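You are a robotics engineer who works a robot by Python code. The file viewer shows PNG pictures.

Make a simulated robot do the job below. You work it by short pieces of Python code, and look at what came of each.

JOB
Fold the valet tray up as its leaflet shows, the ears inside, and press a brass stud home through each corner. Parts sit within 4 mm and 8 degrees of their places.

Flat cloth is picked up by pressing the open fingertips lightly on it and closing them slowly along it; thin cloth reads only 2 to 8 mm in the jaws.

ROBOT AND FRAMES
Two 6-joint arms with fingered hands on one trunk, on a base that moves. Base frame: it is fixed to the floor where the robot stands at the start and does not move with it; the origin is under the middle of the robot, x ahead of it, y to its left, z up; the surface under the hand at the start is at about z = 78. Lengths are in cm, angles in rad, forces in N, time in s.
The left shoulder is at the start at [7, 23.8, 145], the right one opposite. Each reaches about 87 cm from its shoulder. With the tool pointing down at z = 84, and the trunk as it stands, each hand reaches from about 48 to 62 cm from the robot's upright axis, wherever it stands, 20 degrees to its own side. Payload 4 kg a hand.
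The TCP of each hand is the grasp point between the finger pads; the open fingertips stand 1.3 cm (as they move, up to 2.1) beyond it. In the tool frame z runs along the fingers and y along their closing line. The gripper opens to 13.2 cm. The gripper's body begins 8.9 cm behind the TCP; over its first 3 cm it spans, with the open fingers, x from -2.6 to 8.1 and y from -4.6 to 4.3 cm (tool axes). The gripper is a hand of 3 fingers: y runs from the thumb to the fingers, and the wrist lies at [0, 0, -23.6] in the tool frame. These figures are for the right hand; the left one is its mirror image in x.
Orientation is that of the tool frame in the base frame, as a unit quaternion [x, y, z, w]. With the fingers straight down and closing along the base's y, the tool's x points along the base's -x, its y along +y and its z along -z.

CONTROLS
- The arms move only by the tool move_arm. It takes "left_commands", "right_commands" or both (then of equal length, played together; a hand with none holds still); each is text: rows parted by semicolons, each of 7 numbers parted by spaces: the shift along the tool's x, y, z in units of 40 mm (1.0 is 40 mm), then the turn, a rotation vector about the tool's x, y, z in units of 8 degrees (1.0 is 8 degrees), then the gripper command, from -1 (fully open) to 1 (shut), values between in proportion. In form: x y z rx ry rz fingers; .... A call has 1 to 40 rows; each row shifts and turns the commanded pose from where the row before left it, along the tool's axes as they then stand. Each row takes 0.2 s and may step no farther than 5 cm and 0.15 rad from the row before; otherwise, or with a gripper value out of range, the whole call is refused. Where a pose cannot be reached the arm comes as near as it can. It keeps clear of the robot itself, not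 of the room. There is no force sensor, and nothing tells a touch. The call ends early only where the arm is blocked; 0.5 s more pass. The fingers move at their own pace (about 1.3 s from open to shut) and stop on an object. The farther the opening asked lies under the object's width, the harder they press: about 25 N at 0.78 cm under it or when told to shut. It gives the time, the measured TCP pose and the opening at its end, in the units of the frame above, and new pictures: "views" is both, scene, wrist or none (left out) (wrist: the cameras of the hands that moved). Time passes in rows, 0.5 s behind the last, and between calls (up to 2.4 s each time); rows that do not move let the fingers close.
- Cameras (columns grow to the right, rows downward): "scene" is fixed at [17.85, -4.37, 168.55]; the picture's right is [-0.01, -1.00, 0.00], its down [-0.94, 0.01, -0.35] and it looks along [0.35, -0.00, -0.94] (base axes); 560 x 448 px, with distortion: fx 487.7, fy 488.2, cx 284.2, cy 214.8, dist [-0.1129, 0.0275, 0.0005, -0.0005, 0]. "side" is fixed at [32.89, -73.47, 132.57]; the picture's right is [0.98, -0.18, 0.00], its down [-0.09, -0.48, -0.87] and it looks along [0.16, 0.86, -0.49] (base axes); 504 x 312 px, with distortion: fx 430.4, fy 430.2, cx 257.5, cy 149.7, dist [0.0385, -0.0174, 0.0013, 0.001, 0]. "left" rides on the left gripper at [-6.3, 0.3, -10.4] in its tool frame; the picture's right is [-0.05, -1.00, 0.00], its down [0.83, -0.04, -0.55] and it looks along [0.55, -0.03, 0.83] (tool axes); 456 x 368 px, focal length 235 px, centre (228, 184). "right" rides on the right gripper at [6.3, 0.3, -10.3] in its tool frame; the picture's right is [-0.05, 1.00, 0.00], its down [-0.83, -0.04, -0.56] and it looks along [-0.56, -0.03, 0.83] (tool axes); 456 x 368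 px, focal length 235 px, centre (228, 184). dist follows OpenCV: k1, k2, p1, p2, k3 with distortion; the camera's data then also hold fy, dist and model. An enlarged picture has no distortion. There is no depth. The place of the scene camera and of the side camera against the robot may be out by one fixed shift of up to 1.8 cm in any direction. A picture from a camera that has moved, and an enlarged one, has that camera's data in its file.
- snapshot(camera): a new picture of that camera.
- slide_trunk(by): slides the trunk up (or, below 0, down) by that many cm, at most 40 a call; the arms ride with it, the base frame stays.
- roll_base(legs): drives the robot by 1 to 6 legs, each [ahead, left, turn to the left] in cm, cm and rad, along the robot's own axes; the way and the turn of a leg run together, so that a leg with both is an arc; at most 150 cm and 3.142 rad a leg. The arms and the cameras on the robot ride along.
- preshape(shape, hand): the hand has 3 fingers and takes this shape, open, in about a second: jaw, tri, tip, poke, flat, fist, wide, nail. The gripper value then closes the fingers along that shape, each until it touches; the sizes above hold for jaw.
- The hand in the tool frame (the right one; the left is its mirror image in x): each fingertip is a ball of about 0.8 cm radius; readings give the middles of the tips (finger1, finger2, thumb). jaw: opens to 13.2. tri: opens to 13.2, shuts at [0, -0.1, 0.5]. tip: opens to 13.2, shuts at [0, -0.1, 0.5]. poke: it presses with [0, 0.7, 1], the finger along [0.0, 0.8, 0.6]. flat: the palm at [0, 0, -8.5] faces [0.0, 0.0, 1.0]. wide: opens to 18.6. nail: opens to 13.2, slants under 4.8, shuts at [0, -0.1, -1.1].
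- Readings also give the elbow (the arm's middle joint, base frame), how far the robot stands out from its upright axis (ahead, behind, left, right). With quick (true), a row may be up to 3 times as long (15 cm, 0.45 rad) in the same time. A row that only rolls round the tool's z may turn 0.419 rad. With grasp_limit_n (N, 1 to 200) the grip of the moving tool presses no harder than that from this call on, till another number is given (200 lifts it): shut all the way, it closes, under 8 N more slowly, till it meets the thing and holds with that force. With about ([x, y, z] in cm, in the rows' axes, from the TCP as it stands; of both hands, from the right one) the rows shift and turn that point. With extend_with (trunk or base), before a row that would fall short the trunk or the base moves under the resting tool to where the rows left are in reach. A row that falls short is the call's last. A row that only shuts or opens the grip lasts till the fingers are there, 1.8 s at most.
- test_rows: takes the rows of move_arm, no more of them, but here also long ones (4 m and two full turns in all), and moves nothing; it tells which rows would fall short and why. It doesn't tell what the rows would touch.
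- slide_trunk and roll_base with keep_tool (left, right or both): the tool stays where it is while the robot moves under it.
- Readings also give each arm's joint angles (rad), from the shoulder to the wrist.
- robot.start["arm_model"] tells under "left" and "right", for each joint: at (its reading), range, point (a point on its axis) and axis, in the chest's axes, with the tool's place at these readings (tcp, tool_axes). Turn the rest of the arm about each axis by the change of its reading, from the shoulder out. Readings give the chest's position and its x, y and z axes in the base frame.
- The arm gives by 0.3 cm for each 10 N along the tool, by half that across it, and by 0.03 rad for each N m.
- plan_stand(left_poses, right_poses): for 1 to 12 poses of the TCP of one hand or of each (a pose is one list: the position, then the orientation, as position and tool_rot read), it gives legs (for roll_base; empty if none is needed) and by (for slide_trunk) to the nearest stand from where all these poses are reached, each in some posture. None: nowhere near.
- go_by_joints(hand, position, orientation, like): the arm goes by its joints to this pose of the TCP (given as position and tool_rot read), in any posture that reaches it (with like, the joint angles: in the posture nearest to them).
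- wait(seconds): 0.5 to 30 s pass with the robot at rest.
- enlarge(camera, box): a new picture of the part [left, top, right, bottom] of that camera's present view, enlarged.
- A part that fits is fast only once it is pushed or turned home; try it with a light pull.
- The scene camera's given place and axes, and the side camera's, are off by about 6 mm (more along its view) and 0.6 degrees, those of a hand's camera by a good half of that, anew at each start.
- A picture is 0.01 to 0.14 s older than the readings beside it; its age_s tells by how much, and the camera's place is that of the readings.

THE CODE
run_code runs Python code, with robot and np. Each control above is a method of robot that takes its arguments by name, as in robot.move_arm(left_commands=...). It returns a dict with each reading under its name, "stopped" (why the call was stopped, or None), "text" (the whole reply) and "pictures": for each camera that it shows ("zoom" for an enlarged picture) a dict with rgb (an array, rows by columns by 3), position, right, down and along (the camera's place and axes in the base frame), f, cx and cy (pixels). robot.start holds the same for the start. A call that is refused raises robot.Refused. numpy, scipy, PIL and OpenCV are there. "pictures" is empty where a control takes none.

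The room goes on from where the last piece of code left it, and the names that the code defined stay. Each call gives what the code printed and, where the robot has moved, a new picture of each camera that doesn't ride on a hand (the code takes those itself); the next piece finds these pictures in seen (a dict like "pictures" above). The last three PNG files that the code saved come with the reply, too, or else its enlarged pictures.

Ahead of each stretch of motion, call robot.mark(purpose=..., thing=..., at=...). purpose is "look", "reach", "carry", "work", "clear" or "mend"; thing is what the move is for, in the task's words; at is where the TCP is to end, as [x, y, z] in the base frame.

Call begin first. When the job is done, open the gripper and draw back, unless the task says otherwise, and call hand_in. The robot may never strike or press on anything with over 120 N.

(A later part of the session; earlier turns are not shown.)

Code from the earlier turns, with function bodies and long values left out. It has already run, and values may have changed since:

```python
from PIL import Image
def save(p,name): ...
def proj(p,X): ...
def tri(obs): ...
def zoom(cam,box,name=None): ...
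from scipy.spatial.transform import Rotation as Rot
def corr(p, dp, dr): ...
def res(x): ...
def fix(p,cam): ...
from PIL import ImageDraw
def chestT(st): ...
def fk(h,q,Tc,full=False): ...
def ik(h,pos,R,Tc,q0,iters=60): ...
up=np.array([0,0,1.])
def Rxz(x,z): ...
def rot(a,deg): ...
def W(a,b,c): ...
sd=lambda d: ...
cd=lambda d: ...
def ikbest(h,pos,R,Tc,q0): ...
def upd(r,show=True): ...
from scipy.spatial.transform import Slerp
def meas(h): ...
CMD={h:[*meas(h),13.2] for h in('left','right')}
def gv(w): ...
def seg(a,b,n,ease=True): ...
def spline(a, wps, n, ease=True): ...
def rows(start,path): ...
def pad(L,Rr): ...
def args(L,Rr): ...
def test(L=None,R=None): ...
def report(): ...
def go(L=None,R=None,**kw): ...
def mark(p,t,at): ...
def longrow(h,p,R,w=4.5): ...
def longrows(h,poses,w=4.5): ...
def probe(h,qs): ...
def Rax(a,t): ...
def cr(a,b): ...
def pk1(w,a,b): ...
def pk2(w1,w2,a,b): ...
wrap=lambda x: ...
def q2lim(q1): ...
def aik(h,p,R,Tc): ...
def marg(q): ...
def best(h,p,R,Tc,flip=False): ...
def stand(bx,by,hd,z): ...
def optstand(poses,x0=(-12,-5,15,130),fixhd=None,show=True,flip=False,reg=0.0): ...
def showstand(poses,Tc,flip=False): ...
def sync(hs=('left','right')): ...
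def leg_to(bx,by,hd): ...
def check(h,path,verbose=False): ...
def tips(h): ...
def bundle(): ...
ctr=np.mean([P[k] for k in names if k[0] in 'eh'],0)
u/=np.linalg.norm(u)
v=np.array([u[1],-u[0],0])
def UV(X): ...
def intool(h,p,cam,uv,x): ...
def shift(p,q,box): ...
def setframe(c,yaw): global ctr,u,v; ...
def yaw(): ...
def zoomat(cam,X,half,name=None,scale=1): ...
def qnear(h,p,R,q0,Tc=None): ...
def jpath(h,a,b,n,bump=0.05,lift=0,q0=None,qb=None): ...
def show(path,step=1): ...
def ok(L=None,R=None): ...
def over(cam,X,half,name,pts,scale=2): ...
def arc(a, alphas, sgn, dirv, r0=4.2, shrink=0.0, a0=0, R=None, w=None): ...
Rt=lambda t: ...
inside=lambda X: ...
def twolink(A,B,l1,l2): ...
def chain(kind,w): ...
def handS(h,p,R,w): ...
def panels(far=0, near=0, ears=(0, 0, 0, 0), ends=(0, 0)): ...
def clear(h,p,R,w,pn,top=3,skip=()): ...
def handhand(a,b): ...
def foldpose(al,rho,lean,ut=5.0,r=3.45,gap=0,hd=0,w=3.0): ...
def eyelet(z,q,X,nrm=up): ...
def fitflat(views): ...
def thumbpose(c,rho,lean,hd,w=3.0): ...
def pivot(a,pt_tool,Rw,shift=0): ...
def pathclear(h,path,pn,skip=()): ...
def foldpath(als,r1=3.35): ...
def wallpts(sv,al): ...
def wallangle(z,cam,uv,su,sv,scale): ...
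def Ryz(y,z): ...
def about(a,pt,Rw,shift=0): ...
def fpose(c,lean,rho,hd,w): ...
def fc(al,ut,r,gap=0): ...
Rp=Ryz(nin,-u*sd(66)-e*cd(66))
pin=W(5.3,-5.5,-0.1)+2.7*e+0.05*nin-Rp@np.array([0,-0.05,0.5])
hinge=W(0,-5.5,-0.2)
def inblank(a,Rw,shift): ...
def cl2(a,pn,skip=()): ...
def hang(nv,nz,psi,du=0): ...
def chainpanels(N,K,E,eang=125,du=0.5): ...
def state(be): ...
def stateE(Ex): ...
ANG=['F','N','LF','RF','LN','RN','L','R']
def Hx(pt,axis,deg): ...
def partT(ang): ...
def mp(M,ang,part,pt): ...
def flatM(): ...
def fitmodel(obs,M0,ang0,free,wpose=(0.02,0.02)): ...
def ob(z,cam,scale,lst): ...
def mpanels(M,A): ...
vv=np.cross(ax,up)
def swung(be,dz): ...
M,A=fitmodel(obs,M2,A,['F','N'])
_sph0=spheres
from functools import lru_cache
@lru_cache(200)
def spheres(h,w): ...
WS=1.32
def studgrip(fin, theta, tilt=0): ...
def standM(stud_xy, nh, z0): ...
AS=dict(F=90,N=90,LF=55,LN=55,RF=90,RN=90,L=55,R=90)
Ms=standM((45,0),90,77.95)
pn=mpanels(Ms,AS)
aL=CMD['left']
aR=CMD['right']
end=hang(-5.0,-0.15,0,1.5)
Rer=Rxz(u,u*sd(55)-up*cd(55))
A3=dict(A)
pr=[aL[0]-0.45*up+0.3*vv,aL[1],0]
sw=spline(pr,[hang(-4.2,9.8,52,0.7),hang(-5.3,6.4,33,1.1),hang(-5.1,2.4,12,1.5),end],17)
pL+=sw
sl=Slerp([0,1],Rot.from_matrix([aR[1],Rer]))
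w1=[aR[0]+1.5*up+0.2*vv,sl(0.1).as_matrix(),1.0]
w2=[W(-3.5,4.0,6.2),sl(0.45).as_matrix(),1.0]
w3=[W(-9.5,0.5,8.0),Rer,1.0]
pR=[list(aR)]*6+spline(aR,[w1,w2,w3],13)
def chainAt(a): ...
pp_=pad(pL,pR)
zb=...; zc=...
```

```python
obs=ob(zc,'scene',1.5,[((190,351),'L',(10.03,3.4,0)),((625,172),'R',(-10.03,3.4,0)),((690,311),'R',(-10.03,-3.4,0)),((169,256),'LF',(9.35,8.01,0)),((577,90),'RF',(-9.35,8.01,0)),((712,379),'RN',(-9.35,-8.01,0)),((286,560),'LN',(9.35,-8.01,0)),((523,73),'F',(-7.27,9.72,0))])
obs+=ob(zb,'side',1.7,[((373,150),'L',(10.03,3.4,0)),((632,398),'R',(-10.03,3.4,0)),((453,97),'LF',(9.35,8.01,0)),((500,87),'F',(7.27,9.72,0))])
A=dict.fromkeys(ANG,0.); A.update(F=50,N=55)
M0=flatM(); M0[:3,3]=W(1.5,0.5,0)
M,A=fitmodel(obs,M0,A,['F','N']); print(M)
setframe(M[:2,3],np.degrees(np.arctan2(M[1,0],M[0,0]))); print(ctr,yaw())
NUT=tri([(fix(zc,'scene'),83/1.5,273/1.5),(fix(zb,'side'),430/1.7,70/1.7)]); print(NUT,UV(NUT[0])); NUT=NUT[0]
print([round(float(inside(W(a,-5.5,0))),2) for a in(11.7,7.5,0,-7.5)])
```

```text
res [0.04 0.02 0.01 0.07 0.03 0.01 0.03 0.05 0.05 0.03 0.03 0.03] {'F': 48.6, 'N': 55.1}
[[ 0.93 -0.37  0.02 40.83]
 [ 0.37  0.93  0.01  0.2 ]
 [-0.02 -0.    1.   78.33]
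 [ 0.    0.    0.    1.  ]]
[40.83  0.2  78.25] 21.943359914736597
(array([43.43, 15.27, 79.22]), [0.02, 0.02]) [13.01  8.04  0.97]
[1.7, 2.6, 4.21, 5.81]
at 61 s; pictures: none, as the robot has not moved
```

```python
WMAX={'left':13.2,'right':13.2}
def rows(start,path,h):
    out=[];p,R=start[0],start[1]
    for q,S,w in path:
        d=R.T@(q-p); r=Rot.from_matrix(R.T@S).as_rotvec()
        roll=np.linalg.norm(d)<1e-4 and np.linalg.norm(r[:2])<1e-5
        assert np.linalg.norm(d)<=4.99 and np.linalg.norm(r)<=(0.418 if roll else 0.1495),(h,len(out),np.linalg.norm(d),np.linalg.norm(r))
        out.append(' '.join('%.5f'%x for x in np.r_[d/4,np.degrees(r)/8,np.clip(1-2*w/WMAX[h],-1,1)])); p,R=q,S
    return '; '.join(out)
def args(L,Rr):
    L,Rr=pad(L,Rr); kw={}
    if L: kw['left_commands']=rows(CMD['left'],L,'left')
    if Rr: kw['right_commands']=rows(CMD['right'],Rr,'right')
    return kw
M=flatM(); pn=mpanels(M,A)
Rel=Rxz(u,-u*sd(55)-up*cd(55)); Rer=Rxz(u,u*sd(55)-up*cd(55))
aL=CMD['left']; e=-v*cd(55)+up*sd(55); sl=Slerp([0,1],Rot.from_matrix([aL[1],Rel]))
pL=[[aL[0]+0.25*e,aL[1],2.2]]*2
pL+=spline(pL[-1],[[aL[0]+3.2*e+0.8*u,sl(0.2).as_matrix(),2.2],[W(10.5,0,7.0),Rel,2.2]],9)
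check('left',pL); pathclear('left',pL[2:],pn)
if ok(pL):
    mark('clear','near long wall of the valet tray',pL[-1][0])
    go(pL,None,views='none')
    mark('reach','long walls of the valet tray',W(-5,0,2.8))
    for h in('left','right'):
        upd(robot.preshape(shape='wide',hand=h)); WMAX[h]=18.6; CMD[h][2]=18.6
    report(); print(UV(tips('left')),UV(tips('right')))
    x=fitflat([('scene',['eLF','eLN','eRN','eRF'])])
    zc=over('scene',W(0,0,4),130,'c.png',[],1.8)
```

```text
left min margin 0.14 max step 0.15 [ 0.54 -0.08  0.83  0.89 -1.51 -0.2 ]
left least clearances [((0.97, 'f20tip', 'wallN'), 1), ((0.99, 't0tip', 'wallN'), 0), ((1.31, 'f20tip', 'wallN'), 2), ((1.7, 't0tip', 'wallN'), 4)]
t 63.7 stopped None
  left [36.9, 9.86, 85.3] [0.498, 0.734, -0.257, 0.383] w 2.31 [[-1.18, 1.88, 0.5], [1.2, 1.89, 0.47], [-0.04, -2.19, 0.4]] [0.525, -0.086, 0.0, 0.855, 0.883, -1.517, -0.199]
  right [45.56, -9.51, 86.32] [0.48, 0.745, 0.251, -0.389] w 0.91 [[1.17, 1.28, 0.57], [-1.18, 1.24, 0.55], [-0.06, -1.38, 0.5]] [0.323, 0.353, 0.0, 1.107, 1.297, -1.562, -0.138]
  left meas-cmd [-0.01 -0.08  0.05] [ 0.14 -0.2  -0.13]
  right meas-cmd [ 0.01 -0.12  0.07] [ 0.16  0.04 -0.24]
   ["left joints allow a turn about the tool's z of: [2.793, -3.142]", 'chest position: [-9.68, -15.91, 133.98]']
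t 64.6 stopped None
  left [37.15, 9.87, 85.33] [0.499, 0.734, -0.258, 0.383] w 15.2 [[-1.27, 10.0, -1.16], [1.22, 10.01, -1.16], [-0.02, -9.57, -1.01]] [0.524, -0.086, 0.0, 0.857, 0.883, -1.517, -0.199]
  right [45.61, -9.5, 86.28] [0.481, 0.744, 0.252, -0.389] w 0.91 [[1.17, 1.28, 0.57], [-1.18, 1.24, 0.55], [-0.06, -1.38, 0.5]] [0.325, 0.353, 0.0, 1.105, 1.295, -1.562, -0.14]
t 65.6 stopped None
  left [37.15, 9.88, 85.33] [0.499, 0.734, -0.258, 0.383] w 18.59 [[-1.13, 10.15, -1.3], [1.18, 10.17, -1.31], [0.07, -10.16, -1.53]] [0.524, -0.086, 0.0, 0.857, 0.883, -1.517, -0.199]
  right [45.6, -9.49, 86.28] [0.481, 0.744, 0.252, -0.389] w 15.07 [[1.16, 9.84, -1.07], [-1.19, 9.99, -1.06], [-0.02, -9.67, -0.99]] [0.323, 0.353, 0.0, 1.105, 1.295, -1.562, -0.14]
  left meas-cmd [ 0.24 -0.06  0.08] [ 0.1  -0.18 -0.26]
  right meas-cmd [ 0.05 -0.1   0.03] [ 0.23  0.06 -0.42]
[[10.72 10.35  8.79]
 [12.06 10.38  6.9 ]
 [11.69 -9.96  7.87]] [[-10.6   10.64   9.6 ]
 [-11.93  10.84   7.66]
 [-11.98  -8.83   8.57]]
scene eLF [10.04  3.34  0.  ] 1.04
scene eLN [10.03 -3.47  0.  ] 1.04
scene eRN [-10.04  -3.39   0.  ] 1.02
scene eRF [-10.02   3.43   0.  ] 1.02
fit [40.81  0.2  22.19] 0.013211137669237871
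at 66 s; pictures: scene, side, c.png
```

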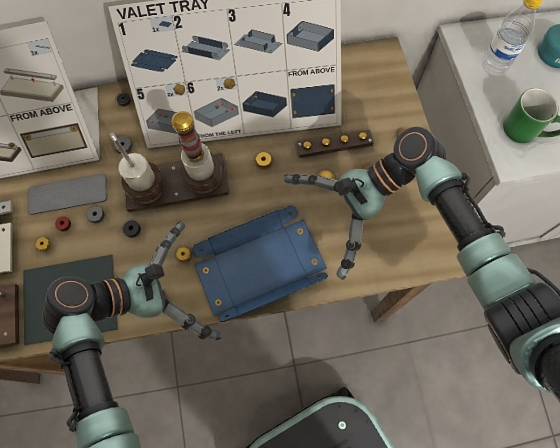

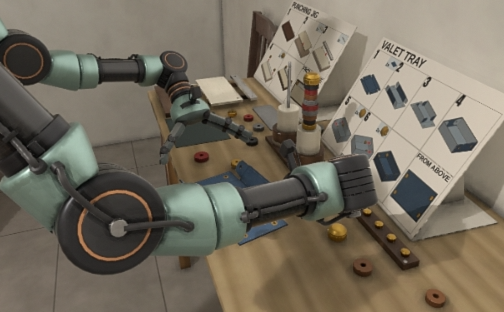

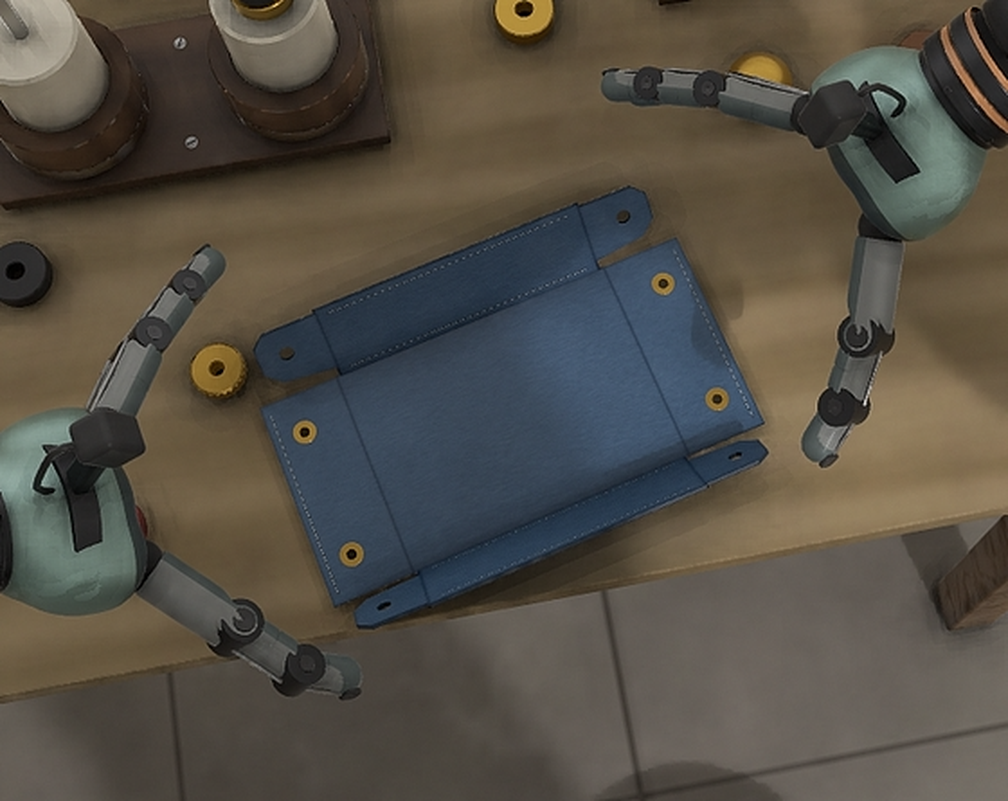

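```python
setframe(x[:2],x[2]); M=flatM(); pn=mpanels(M,A)
_chain0=chain
def chain(kind,w):
    if w<=13.2: return _chain0(kind,w)
    y=w/2+(0.83 if kind=='f' else 0.9); mcp=np.array([2.8,-9.5]); tip=np.array([y,-9.5+np.sqrt(11.02**2-(y-2.8)**2)]); d=(tip-mcp)/11.02
    return tip,tip-2.25*d,tip-5.6*d,mcp
spheres.cache_clear()
Rg=Rxz(u,u*sd(8)-up*cd(8)); aR=CMD['right']; off=meas('right')[0]-aR[0]
g0=W(-2.6,0.2,1.5)-off*0.7
pR=spline(aR,[[g0+4.0*up-0.8*u,Rg,18.6],[g0,Rg,18.6]],14)
check('right',pR); pathclear('right',pR,pn); print(min(handhand(CMD['left'],a) for a in pR))
for w,hh in((17.6,0),(16.9,0.55),(16.2,1.05),(15.4,1.45),(14.5,1.75),(13.4,1.9),(12.2,1.9),(11,1.9),(9,1.9),(9,1.9),(9,1.9)): pR.append([g0+hh*up-0.1*hh*v,Rg,w])
if ok(None,pR):
    mark('work','long walls of the valet tray',pR[-1][0])
    go(None,pR,views='none',grasp_limit_n=10); print(UV(tips('right')))
    zc=over('scene',W(2,0,2),90,'c.png',[],1.5); save(robot.snapshot(camera='left')['pictures']['left'],'a.png'); zb=over('side',W(0,0,2),80,'b.png',[],1.7)
```

```text
right min margin -0.03 max step 0.15 [ 0.34 -0.17  1.25 -0.02 -1.57  0.17]
right least clearances [((0.11, 't0', 'wallN'), 13), ((1.21, 't0', 'wallN'), 12), ((2.54, 't0tip', 'wallN'), 11), ((3.19, 't0tip', 'wallN'), 10)]
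(9.48, 'cam', 'cam')
t 72.2 stopped None
  left [37.03, 9.97, 85.32] [0.498, 0.734, -0.257, 0.383] w 18.59 [[-1.13, 10.15, -1.3], [1.18, 10.17, -1.31], [0.07, -10.16, -1.53]] [0.524, -0.087, 0.0, 0.857, 0.883, -1.515, -0.201]
  right [41.7, -2.15, 81.55] [0.557, 0.827, 0.041, -0.061] w 12.21 [[1.19, 6.46, 0.68], [-1.18, 6.55, 0.76], [-0.03, -6.39, 0.66]] [0.319, -0.173, 0.0, 1.346, -0.017, -1.641, 0.175]
  left meas-cmd [0.12 0.03 0.07] [ 0.14 -0.2  -0.13]
  right meas-cmd [-0.07 -0.01 -0.08] [ 0.4   0.17 -0.11]
   ["right joints allow a turn about the tool's z of: [2.793, -3.142]", 'chest position: [-9.85, -16.02, 133.98]']
[[-1.24  6.4   2.8 ]
 [-3.58  6.48  2.37]
 [-2.43 -6.45  2.64]]
at 74 s; pictures: scene, side, c.png, a.png, b.png
```

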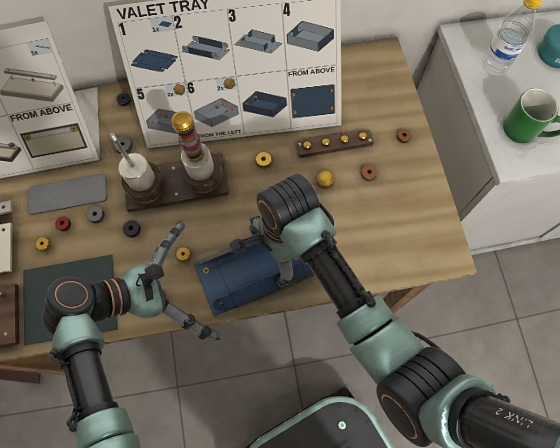

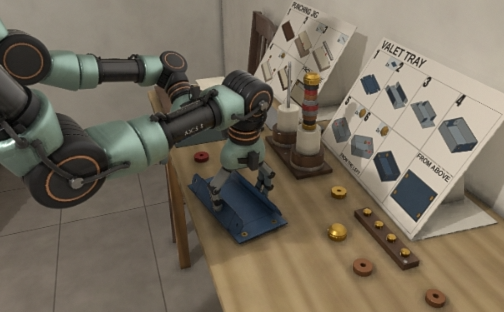

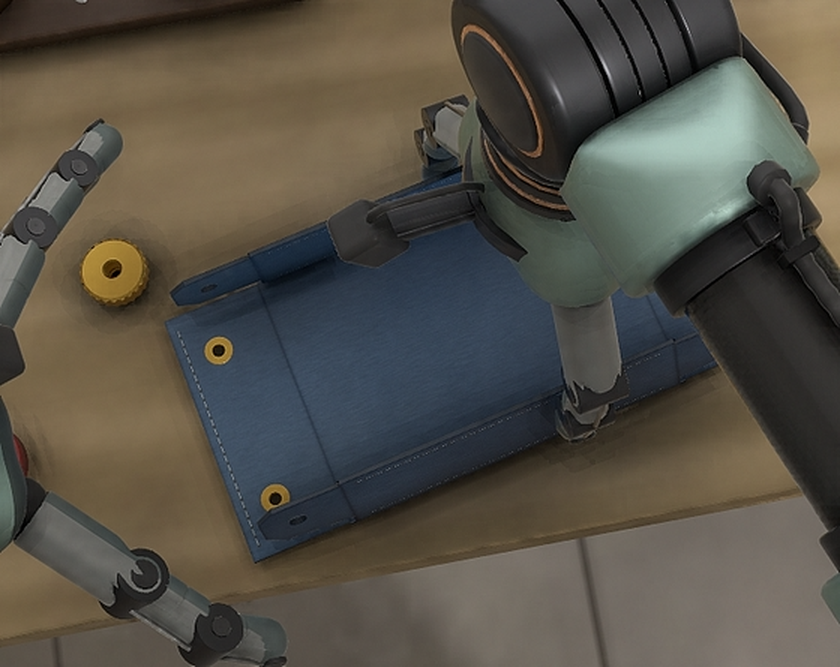

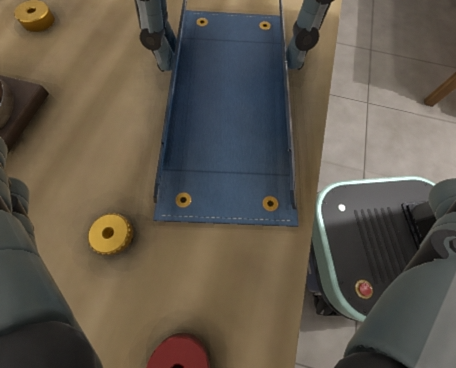

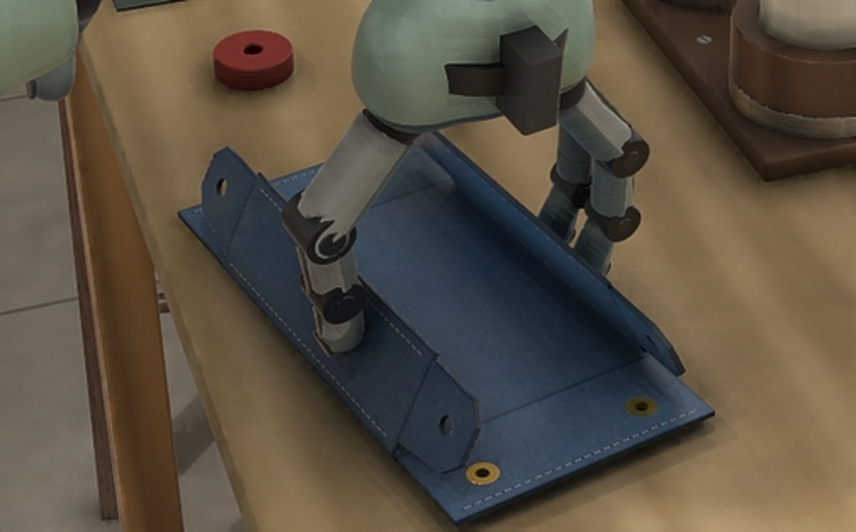

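```python
za=zoom('left',[120,0,340,230],'a.png')
obs=ob(zc,'scene',1.5,[((218,351),'L',(10.03,3.4,0)),((275,498),'L',(10.03,-3.4,0)),((208,288),'LF',(9.35,8.01,-.2)),((297,521),'LN',(9.35,-8.01,-.2))])
obs+=ob(zb,'side',1.7,[((641,406),'R',(-10.03,3.4,0)),((482,473),'R',(-10.03,-3.4,0)),((446,425),'RN',(-9.35,-8.01,-.2)),((221,187),'LN',(9.35,-8.01,-.2)),((435,356),'N',(-7.27,-9.72,-.2)),((715,413),'R',(-11.73,5.5,0)),((454,522),'R',(-11.73,-5.5,0))])
A.update(F=100,N=100)
M,A=fitmodel(obs,flatM(),A,['F','N','L','R']); print(M,UV(M[:3,3]))
for pt in[(7.5,5.5,0),(7.5,-5.5,0),(-7.5,5.5,0),(-7.5,-5.5,0)]: print(UV(mp(M,A,'base',pt)))
```

```text
res [0.04 0.1  0.07 0.48 0.07 0.04 0.05 0.33 0.08 0.08 0.1 ] {'F': 91.9, 'N': 116.7, 'L': 11.0, 'R': 0.8}
[[ 0.92 -0.39 -0.   40.63]
 [ 0.39  0.92  0.02  0.2 ]
 [-0.01 -0.02  1.   78.33]
 [ 0.    0.    0.    1.  ]] [ 0.07 -0.16  0.08]
[ 7.62  5.26 -0.15]
[ 7.51 -5.74 -0.04]
[-7.37  5.42  0.2 ]
[-7.49 -5.58  0.3 ]
at 74 s; pictures: a.png
```

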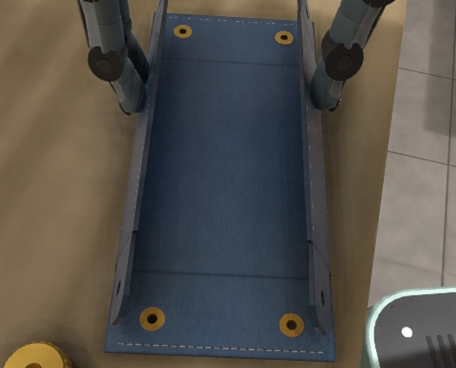

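```python
obs=ob(zc,'scene',1.5,[((218,351),'L',(10.03,3.4,0)),((275,498),'L',(10.03,-3.4,0)),((297,521),'LN',(9.35,-8.01,-.2)),((208,288),'LF',(9.35,8.01,0))])
obs+=ob(zb,'side',1.7,[((641,406),'R',(-10.03,3.4,0)),((482,473),'R',(-10.03,-3.4,0)),((446,425),'RN',(-9.35,-8.01,-.2)),((221,187),'LN',(9.35,-8.01,-.2)),((435,356),'N',(-7.27,-9.72,-.2)),((715,413),'R',(-11.73,5.5,0)),((454,522),'R',(-11.73,-5.5,0))])
obs+=ob(za,'left',1,[((152,318),'L',(10.03,3.4,0)),((291,324),'L',(10.03,-3.4,0)),((183,31),'R',(-10.03,3.4,0)),((284,37),'R',(-10.03,-3.4,0)),((310,230),'N',(7.27,-9.72,-.1)),((135,231),'F',(7.27,9.72,-.1))])
A.update(F=105,N=105,L=0,R=0)
M,A=fitmodel(obs,flatM(),A,['F','N']); print(M,UV(M[:3,3]))
for pt in[(7.5,5.5,0),(7.5,-5.5,0),(-7.5,5.5,0),(-7.5,-5.5,0)]: print(UV(mp(M,A,'base',pt)))
Mi=np.linalg.inv(M); print([(Mi@np.r_[t,1])[:3] for t in tips('right')])
```

```text
res [0.11 0.06 0.63 0.59 0.04 0.06 0.06 0.21 0.11 0.07 0.06 0.1  0.08 0.08 0.09 0.34 0.34] {'F': 107.3, 'N': 116.6}
[[ 0.93 -0.38 -0.01 40.72]
 [ 0.38  0.93  0.01  0.18]
 [ 0.01 -0.02  1.   78.48]
 [ 0.    0.    0.    1.  ]] [ 0.01 -0.09  0.23]
[7.52 5.4  0.14]
[ 7.51 -5.6   0.08]
[-7.48  5.41  0.39]
[-7.49 -5.59  0.33]
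[array([ 6.5 , -1.31,  2.51]), array([ 6.58, -3.63,  2.04]), array([-6.35, -2.48,  2.4 ])]
at 74 s; pictures: none, as the robot has not moved
```

```python
OUT={'base':[(7.5,5.5),(7.5,-5.5),(-7.5,-5.5),(-7.5,5.5)],'F':[(7.27,5.5),(7.27,9.72),(-7.27,9.72),(-7.27,5.5)],'N':[(7.27,-5.5),(7.27,-9.72),(-7.27,-9.72),(-7.27,-5.5)],
     'L':[(7.5,5.5),(11.73,5.5),(11.73,-5.5),(7.5,-5.5)],'R':[(-7.5,5.5),(-11.73,5.5),(-11.73,-5.5),(-7.5,-5.5)]}
for e_,s in(('L',1),('R',-1)):
    for w_,t in(('F',1),('N',-1)): OUT[e_+w_]=[(s*a,t*b) for a,b in[(7.27,6.1),(10.05,6.5),(10.82,7.25),(10.82,8.75),(10.1,9.5),(7.27,9.5)]]
def overM(cam,X,half,name,M,A,scale=2,parts=None,pts=(),zz=-0.1):
    z=zoomat(cam,X,half); q=fix(z,cam); im=Image.fromarray(z['rgb']); im=im.resize((int(im.width*scale),int(im.height*scale)),Image.LANCZOS); d=ImageDraw.Draw(im)
    for k in parts or OUT:
        for p in OUT[k]:
            Y=mp(M,A,k,(*p,zz))
            if (Y-q['position'])@q['along']<1: continue
            a,b=(proj(q,Y)[0]+0.5)*scale-0.5; d.ellipse([a-2,b-2,a+2,b+2],fill=(255,0,0))
    for Y in pts:
        a,b=(proj(q,Y)[0]+0.5)*scale-0.5; d.ellipse([a-2,b-2,a+2,b+2],fill=(0,255,0))
    im.save(name); return z
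z1=overM('side',W(-4,-2,2),55,'a.png',M,A,2,pts=tips('right')); z2=overM('left',W(2,0,2),110,'b.png',M,A,2,pts=tips('right')); z3=overM('right',W(-3,0,2),228,'c.png',M,A,2,pts=tips('right'))
r=robot.wait(seconds=0.5) if False else None
```

```text
at 74 s; pictures: a.png, b.png, c.png
```

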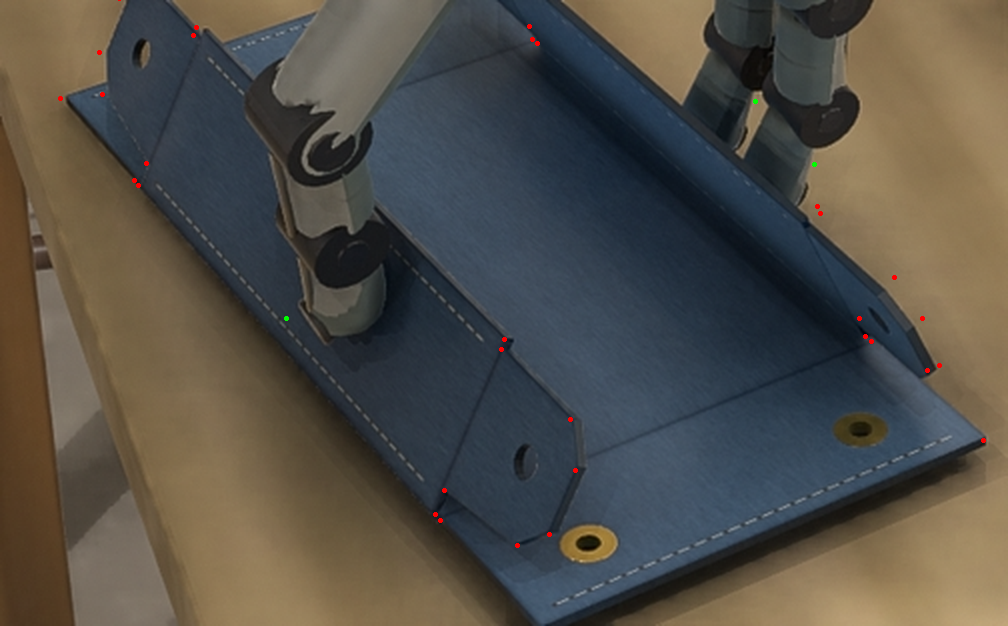

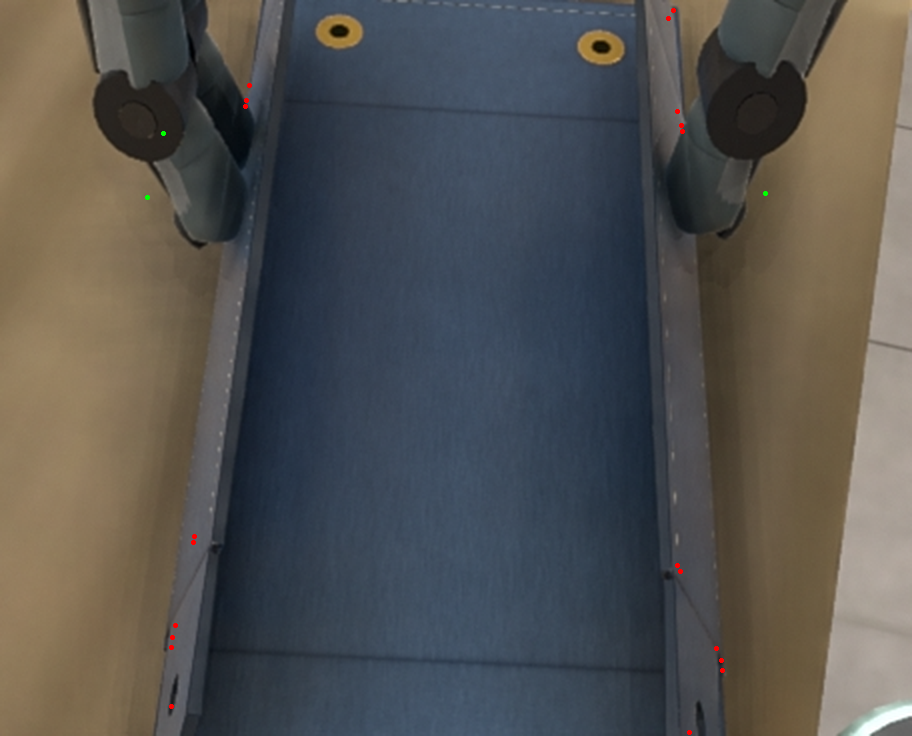

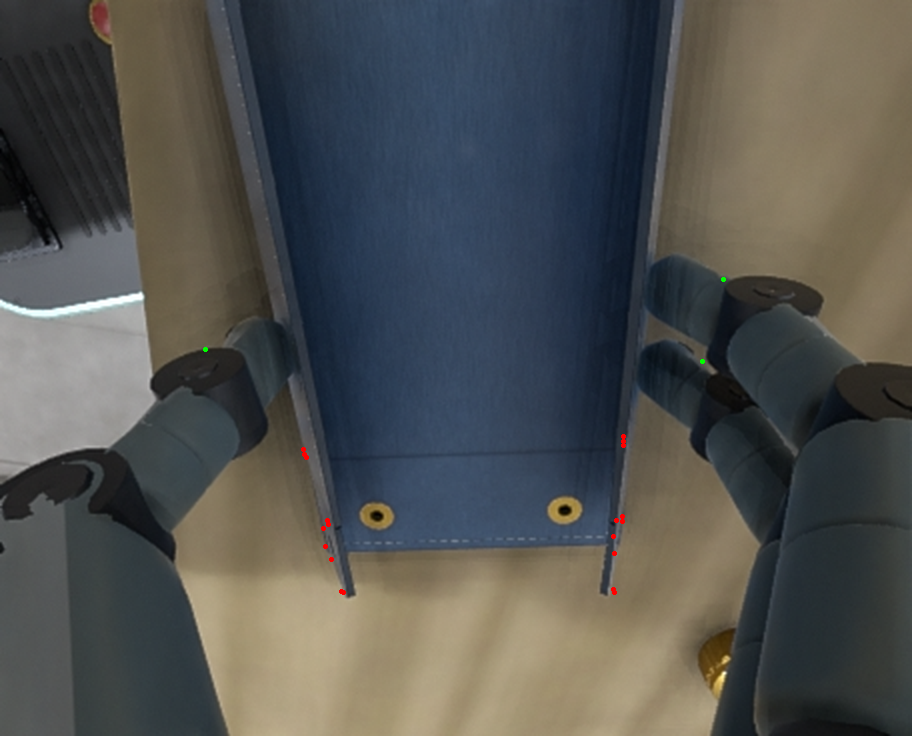

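```python
obs=ob(z1,'side',2,[((860,429),'R',(-10.03,3.4,0)),((588,543),'R',(-10.03,-3.4,0)),((526,461),'RN',(-9.35,-8.01,-.2)),((141,53),'LN',(9.35,-8.01,-.2)),((510,342),'N',(-7.27,-9.72,-.1)),((806,222),'F',(-7.27,9.72,-.1))])
obs+=ob(z2,'left',2,[((339,31),'R',(-10.03,3.4,0)),((600,47),'R',(-10.03,-3.4,0)),((215,546),'F',(7.27,9.72,-.1)),((667,574),'N',(7.27,-9.72,-.1))])
obs+=ob(za,'left',1,[((152,318),'L',(10.03,3.4,0)),((291,324),'L',(10.03,-3.4,0))])
obs+=ob(z3,'right',2,[((377,516),'R',(-10.03,-3.4,0)),((564,510),'R',(-10.03,3.4,0)),((336,526),'N',(-7.27,-9.72,-.1)),((612,522),'F',(-7.27,9.72,-.1))])
obs+=ob(zc,'scene',1.5,[((218,351),'L',(10.03,3.4,0)),((275,498),'L',(10.03,-3.4,0))])
M,A=fitmodel(obs,M,A,['F','N']); print(UV(M[:3,3]))
for pt in[(7.5,5.5,0),(7.5,-5.5,0),(-7.5,5.5,0),(-7.5,-5.5,0)]: print(UV(mp(M,A,'base',pt)))
print('tips',intool('right',z3,'right',(680/2,287/2),1.2),intool('right',z3,'right',(668/2,370/2),-1.2),intool('right',z3,'right',(258/2,352/2),0))
```

```text
res [0.01 0.03 0.02 0.1  0.08 0.14 0.08 0.08 0.02 0.07 0.06 0.01 0.12 0.14 0.06 0.08 0.14 0.09] {'F': 112.3, 'N': 118.4}
[-0.01 -0.05  0.19]
[7.49 5.45 0.02]
[ 7.49 -5.55 -0.01]
[-7.51  5.45  0.4 ]
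[-7.51 -5.55  0.37]
tips [1.2  5.32 0.32] [-1.2   5.56  0.45] [ 0.   -4.87  0.34]
at 74 s; pictures: none, as the robot has not moved
```

```python
a=CMD['right']; b=[a[0]-0.15*v-0.15*up,a[1],8.3]
go(None,[b]*4,views='none'); print(UV(tips('right')))
z2=overM('left',W(2,0,2),110,'b.png',M,A,2,pts=tips('right')); z3=overM('right',W(-8,0,2),120,'c.png',M,A,2,pts=tips('right')); z1=overM('side',W(-4,-2,2),55,'a.png',M,A,2,pts=tips('right'))
```

```text
t 75.3 stopped None
  left [37.05, 9.97, 85.31] [0.499, 0.734, -0.258, 0.383] w 18.59 [[-1.13, 10.15, -1.3], [1.18, 10.17, -1.31], [0.07, -10.16, -1.53]] [0.524, -0.087, 0.0, 0.857, 0.883, -1.515, -0.199]
  right [41.7, -2.25, 81.48] [0.558, 0.827, 0.041, -0.061] w 8.25 [[1.23, 5.0, 0.48], [-1.17, 5.08, 0.46], [0.01, -4.96, 0.39]] [0.316, -0.171, 0.0, 1.344, -0.017, -1.637, 0.175]
  left meas-cmd [0.14 0.03 0.06] [ 0.1  -0.18 -0.26]
  right meas-cmd [ 0.07 -0.06  0.  ] [ 0.39  0.17 -0.2 ]
   ["right joints allow a turn about the tool's z of: [2.793, -3.142]", 'chest position: [-9.81, -16.01, 133.98]']
[[-1.33  4.9   2.93]
 [-3.71  4.97  2.6 ]
 [-2.52 -5.06  2.85]]
at 76 s; pictures: scene, side, b.png, c.png, a.png
```

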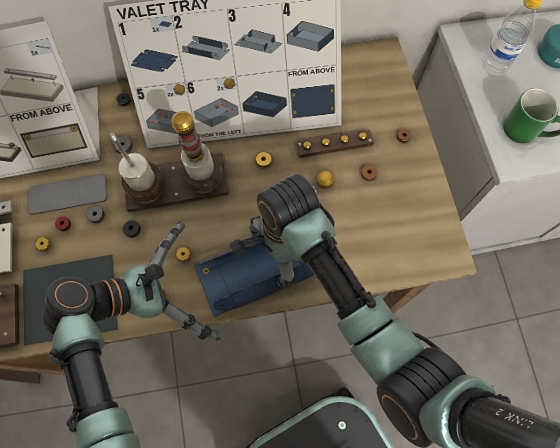

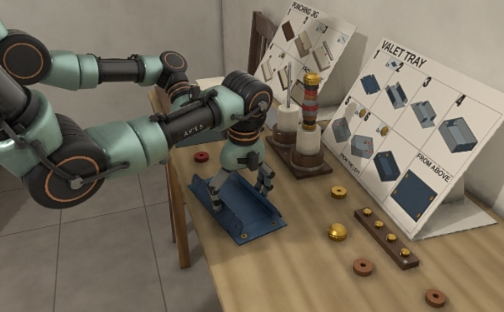

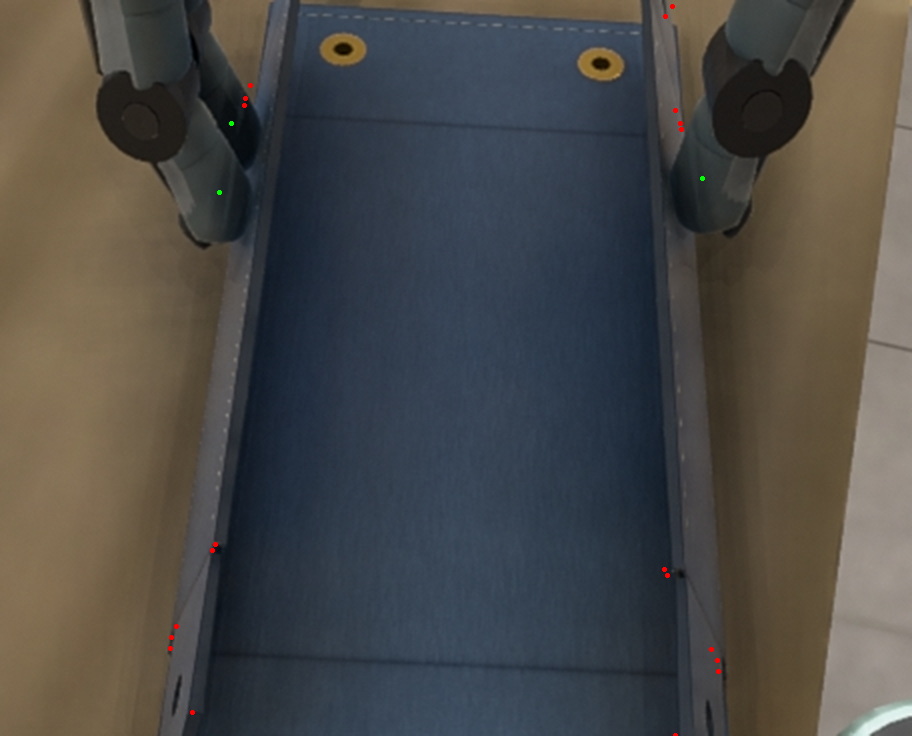

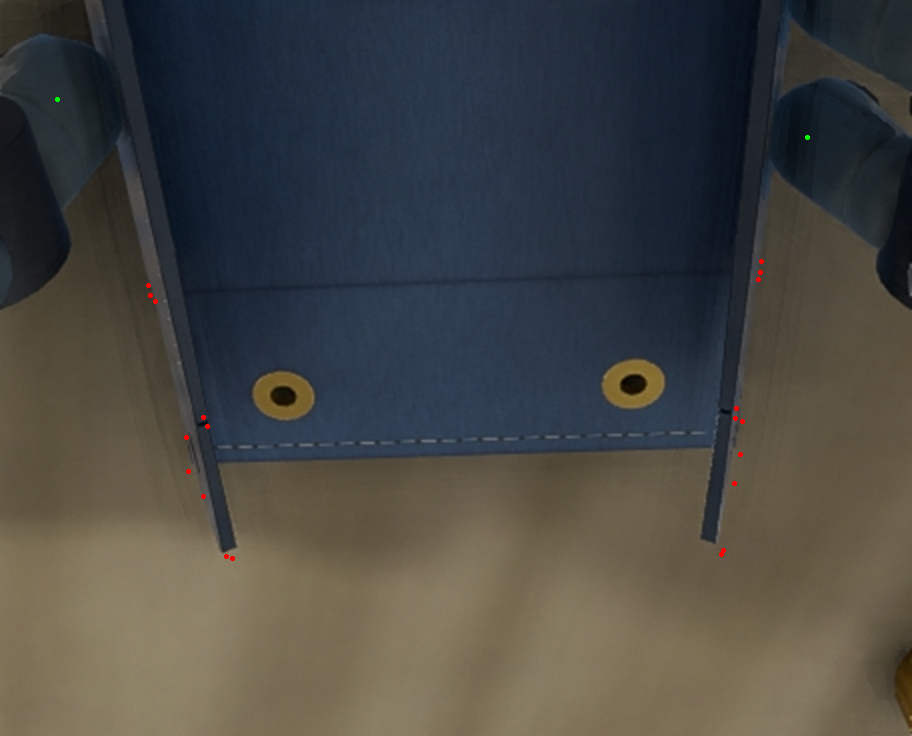

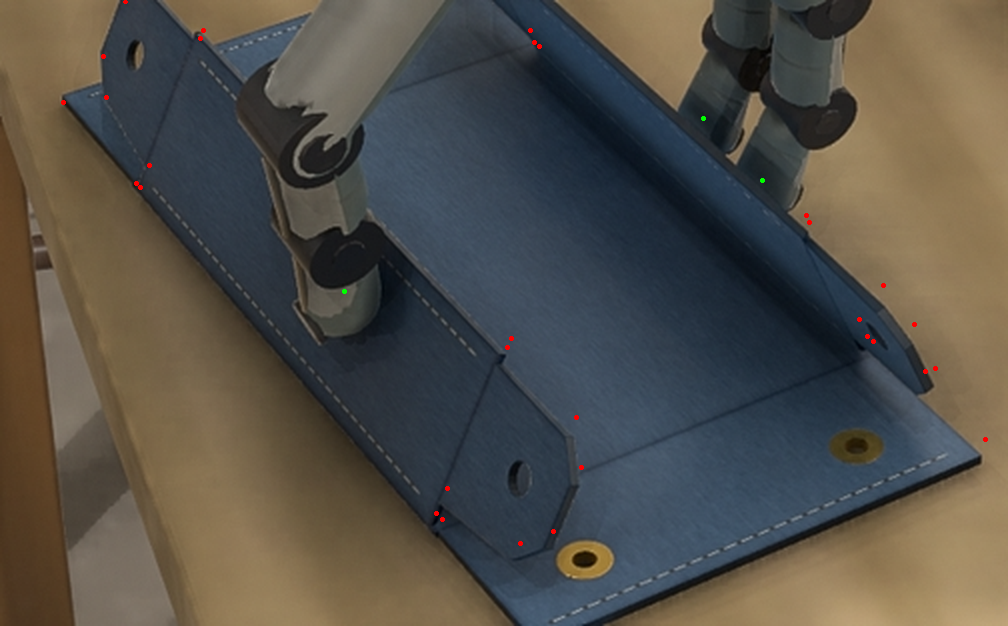

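```python
obs=ob(z1,'side',2,[((856,446),'R',(-10.03,3.4,0)),((584,559),'R',(-10.03,-3.4,0)),((520,478),'RN',(-9.35,-8.01,-.2)),((136,55),'LN',(9.35,-8.01,-.2)),((500,357),'N',(-7.27,-9.72,-.1)),((806,236),'F',(-7.27,9.72,-.1))])
obs+=ob(z2,'left',2,[((343,49),'R',(-10.03,3.4,0)),((600,63),'R',(-10.03,-3.4,0)),((218,547),'F',(7.27,9.72,-.1)),((680,572),'N',(7.27,-9.72,-.1))])
obs+=ob(z3,'right',2,[((283,395),'R',(-10.03,-3.4,0)),((633,383),'R',(-10.03,3.4,0)),((202,421),'N',(-7.27,-9.72,-.1)),((726,409),'F',(-7.27,9.72,-.1))])
M,A=fitmodel(obs,M,A,['F','N']); print(UV(M[:3,3])); Amax=dict(A)
a=CMD['right']; b=[a[0],a[1],12.4]
mark('clear','long walls of the valet tray',b[0])
go(None,[b],views='none'); print(UV(tips('right')))
A.update(F=80,N=80)
z2=overM('left',W(4,0,2),130,'b.png',M,A,2,pts=tips('right')); z3=overM('right',W(-8,0,2),130,'c.png',M,A,2,pts=tips('right')); z1=overM('side',W(-4,-2,2),60,'a.png',M,A,2,pts=tips('right'))
```

```text
res [0.03 0.04 0.01 0.07 0.07 0.06 0.09 0.09 0.05 0.08 0.1  0.1  0.09 0.07] {'F': 112.3, 'N': 115.5}
[-0.02 -0.1  -0.06]
t 77.5 stopped None
  left [37.06, 9.98, 85.31] [0.499, 0.734, -0.258, 0.383] w 18.59 [[-1.13, 10.15, -1.3], [1.18, 10.17, -1.31], [0.07, -10.16, -1.53]] [0.524, -0.087, 0.0, 0.857, 0.883, -1.517, -0.199]
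  right [41.75, -2.29, 81.23] [0.558, 0.827, 0.041, -0.06] w 12.5 [[1.2, 7.11, 0.47], [-1.18, 7.03, 0.46], [0.03, -7.13, 0.38]] [0.316, -0.173, 0.0, 1.344, -0.019, -1.634, 0.175]
  left meas-cmd [0.15 0.04 0.06] [ 0.1  -0.18 -0.26]
  right meas-cmd [ 0.12 -0.1  -0.25] [ 0.33  0.08 -0.21]
   ["right joints allow a turn about the tool's z of: [2.793, -3.142]", 'chest position: [-9.66, -15.98, 133.98]']
[[-1.43  7.04  2.69]
 [-3.78  6.96  2.36]
 [-2.55 -7.2   2.6 ]]
at 78 s; pictures: scene, side, b.png, c.png, a.png
```

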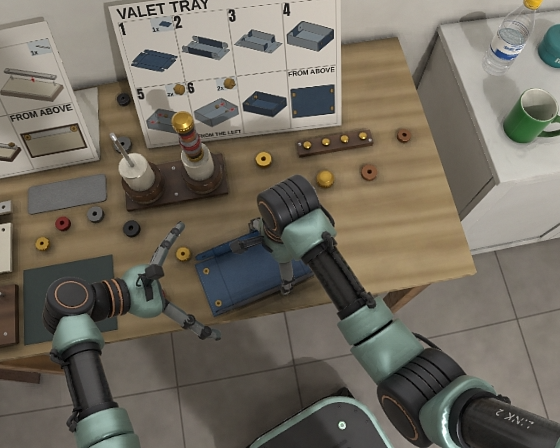

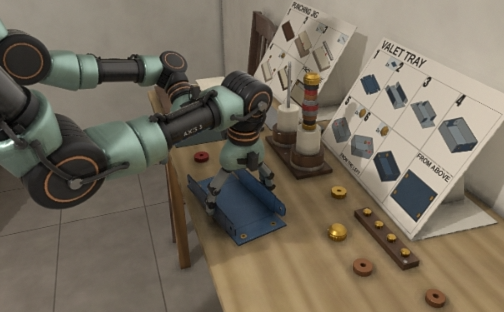

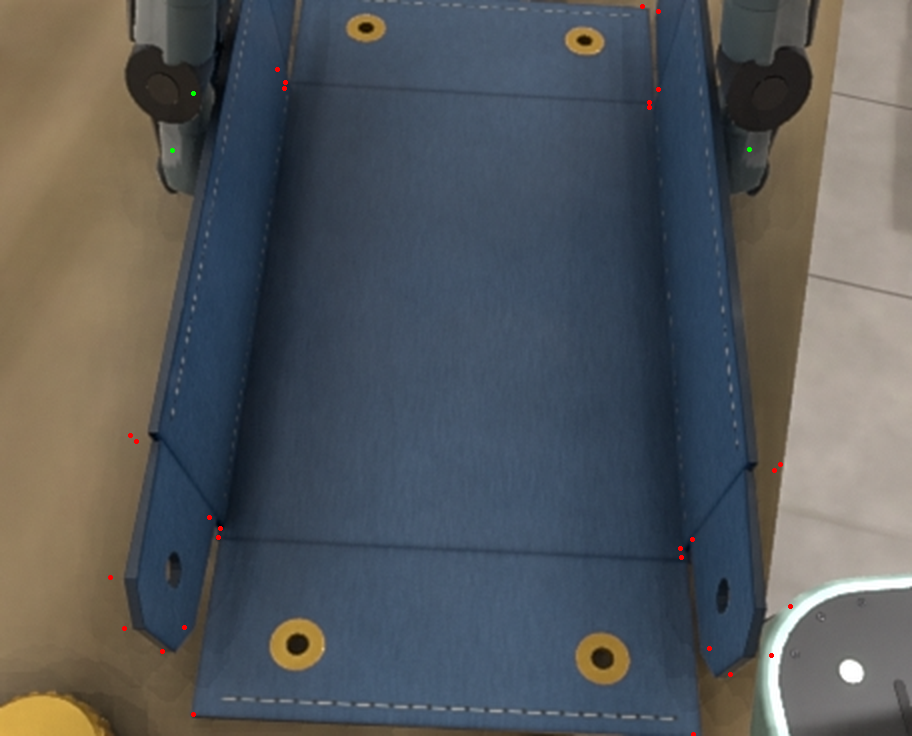

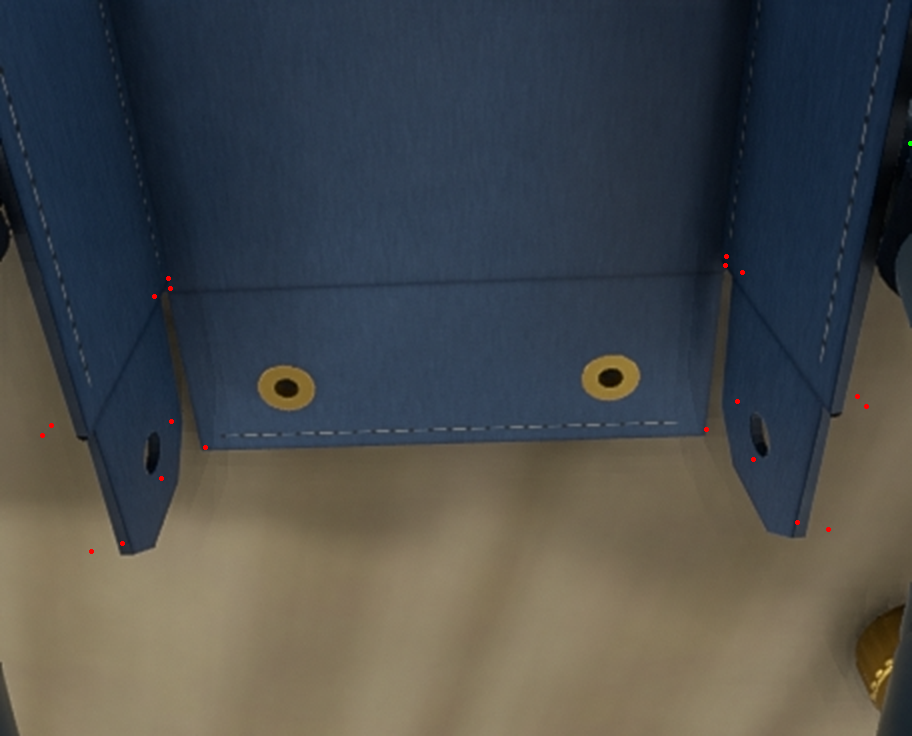

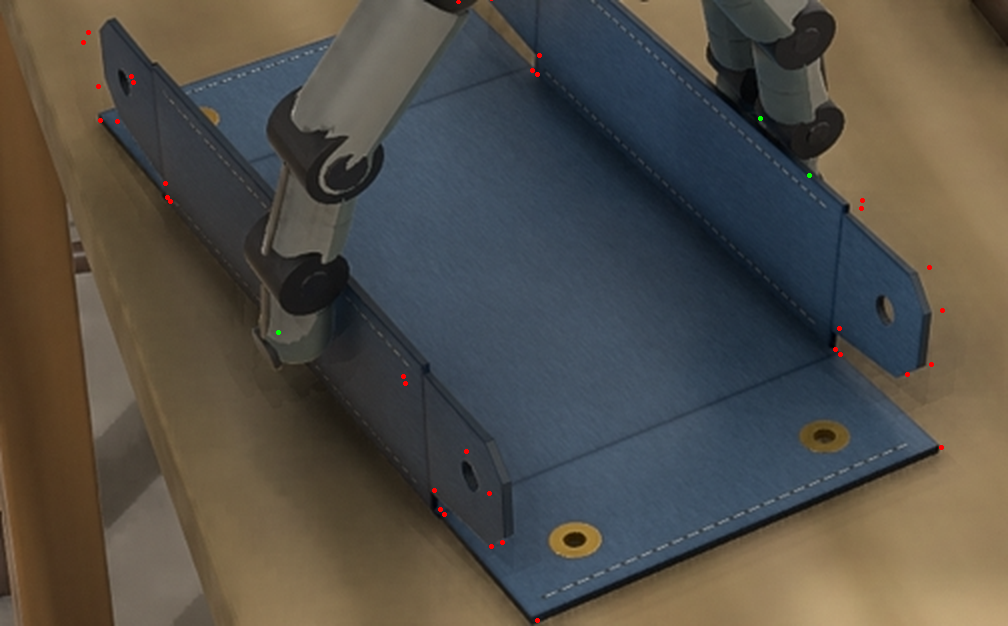

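```python
import inspect, time
print(ctr,u,v,A,M)
report()
```

```text
[40.81  0.2  78.25] [-0.38  0.93  0.  ] [0.93 0.38 0.  ] {'F': 80, 'N': 80, 'LF': 0.0, 'RF': 0.0, 'LN': 0.0, 'RN': 0.0, 'L': 0, 'R': 0} [[ 0.93 -0.37 -0.   40.73]
 [ 0.37  0.93  0.01  0.15]
 [-0.   -0.01  1.   78.19]
 [ 0.    0.    0.    1.  ]]
  left meas-cmd [0.15 0.04 0.06] [ 0.1  -0.18 -0.26]
  right meas-cmd [ 0.12 -0.1  -0.25] [ 0.33  0.08 -0.21]
at 78 s; pictures: none, as the robot has not moved
```

```python
za=overM('scene',W(0,0,1),70,'a.png',M,dict(A,F=87,N=87),scale=2)
zb=overM('side',W(0,0,1),70,'b.png',M,dict(A,F=87,N=87),scale=2)
p=robot.snapshot(camera='scene')['pictures']['scene']; Image.fromarray(p['rgb']).resize((1120,896),Image.LANCZOS).save('c.png')
```

```text
at 78 s; pictures: a.png, b.png, c.png
```

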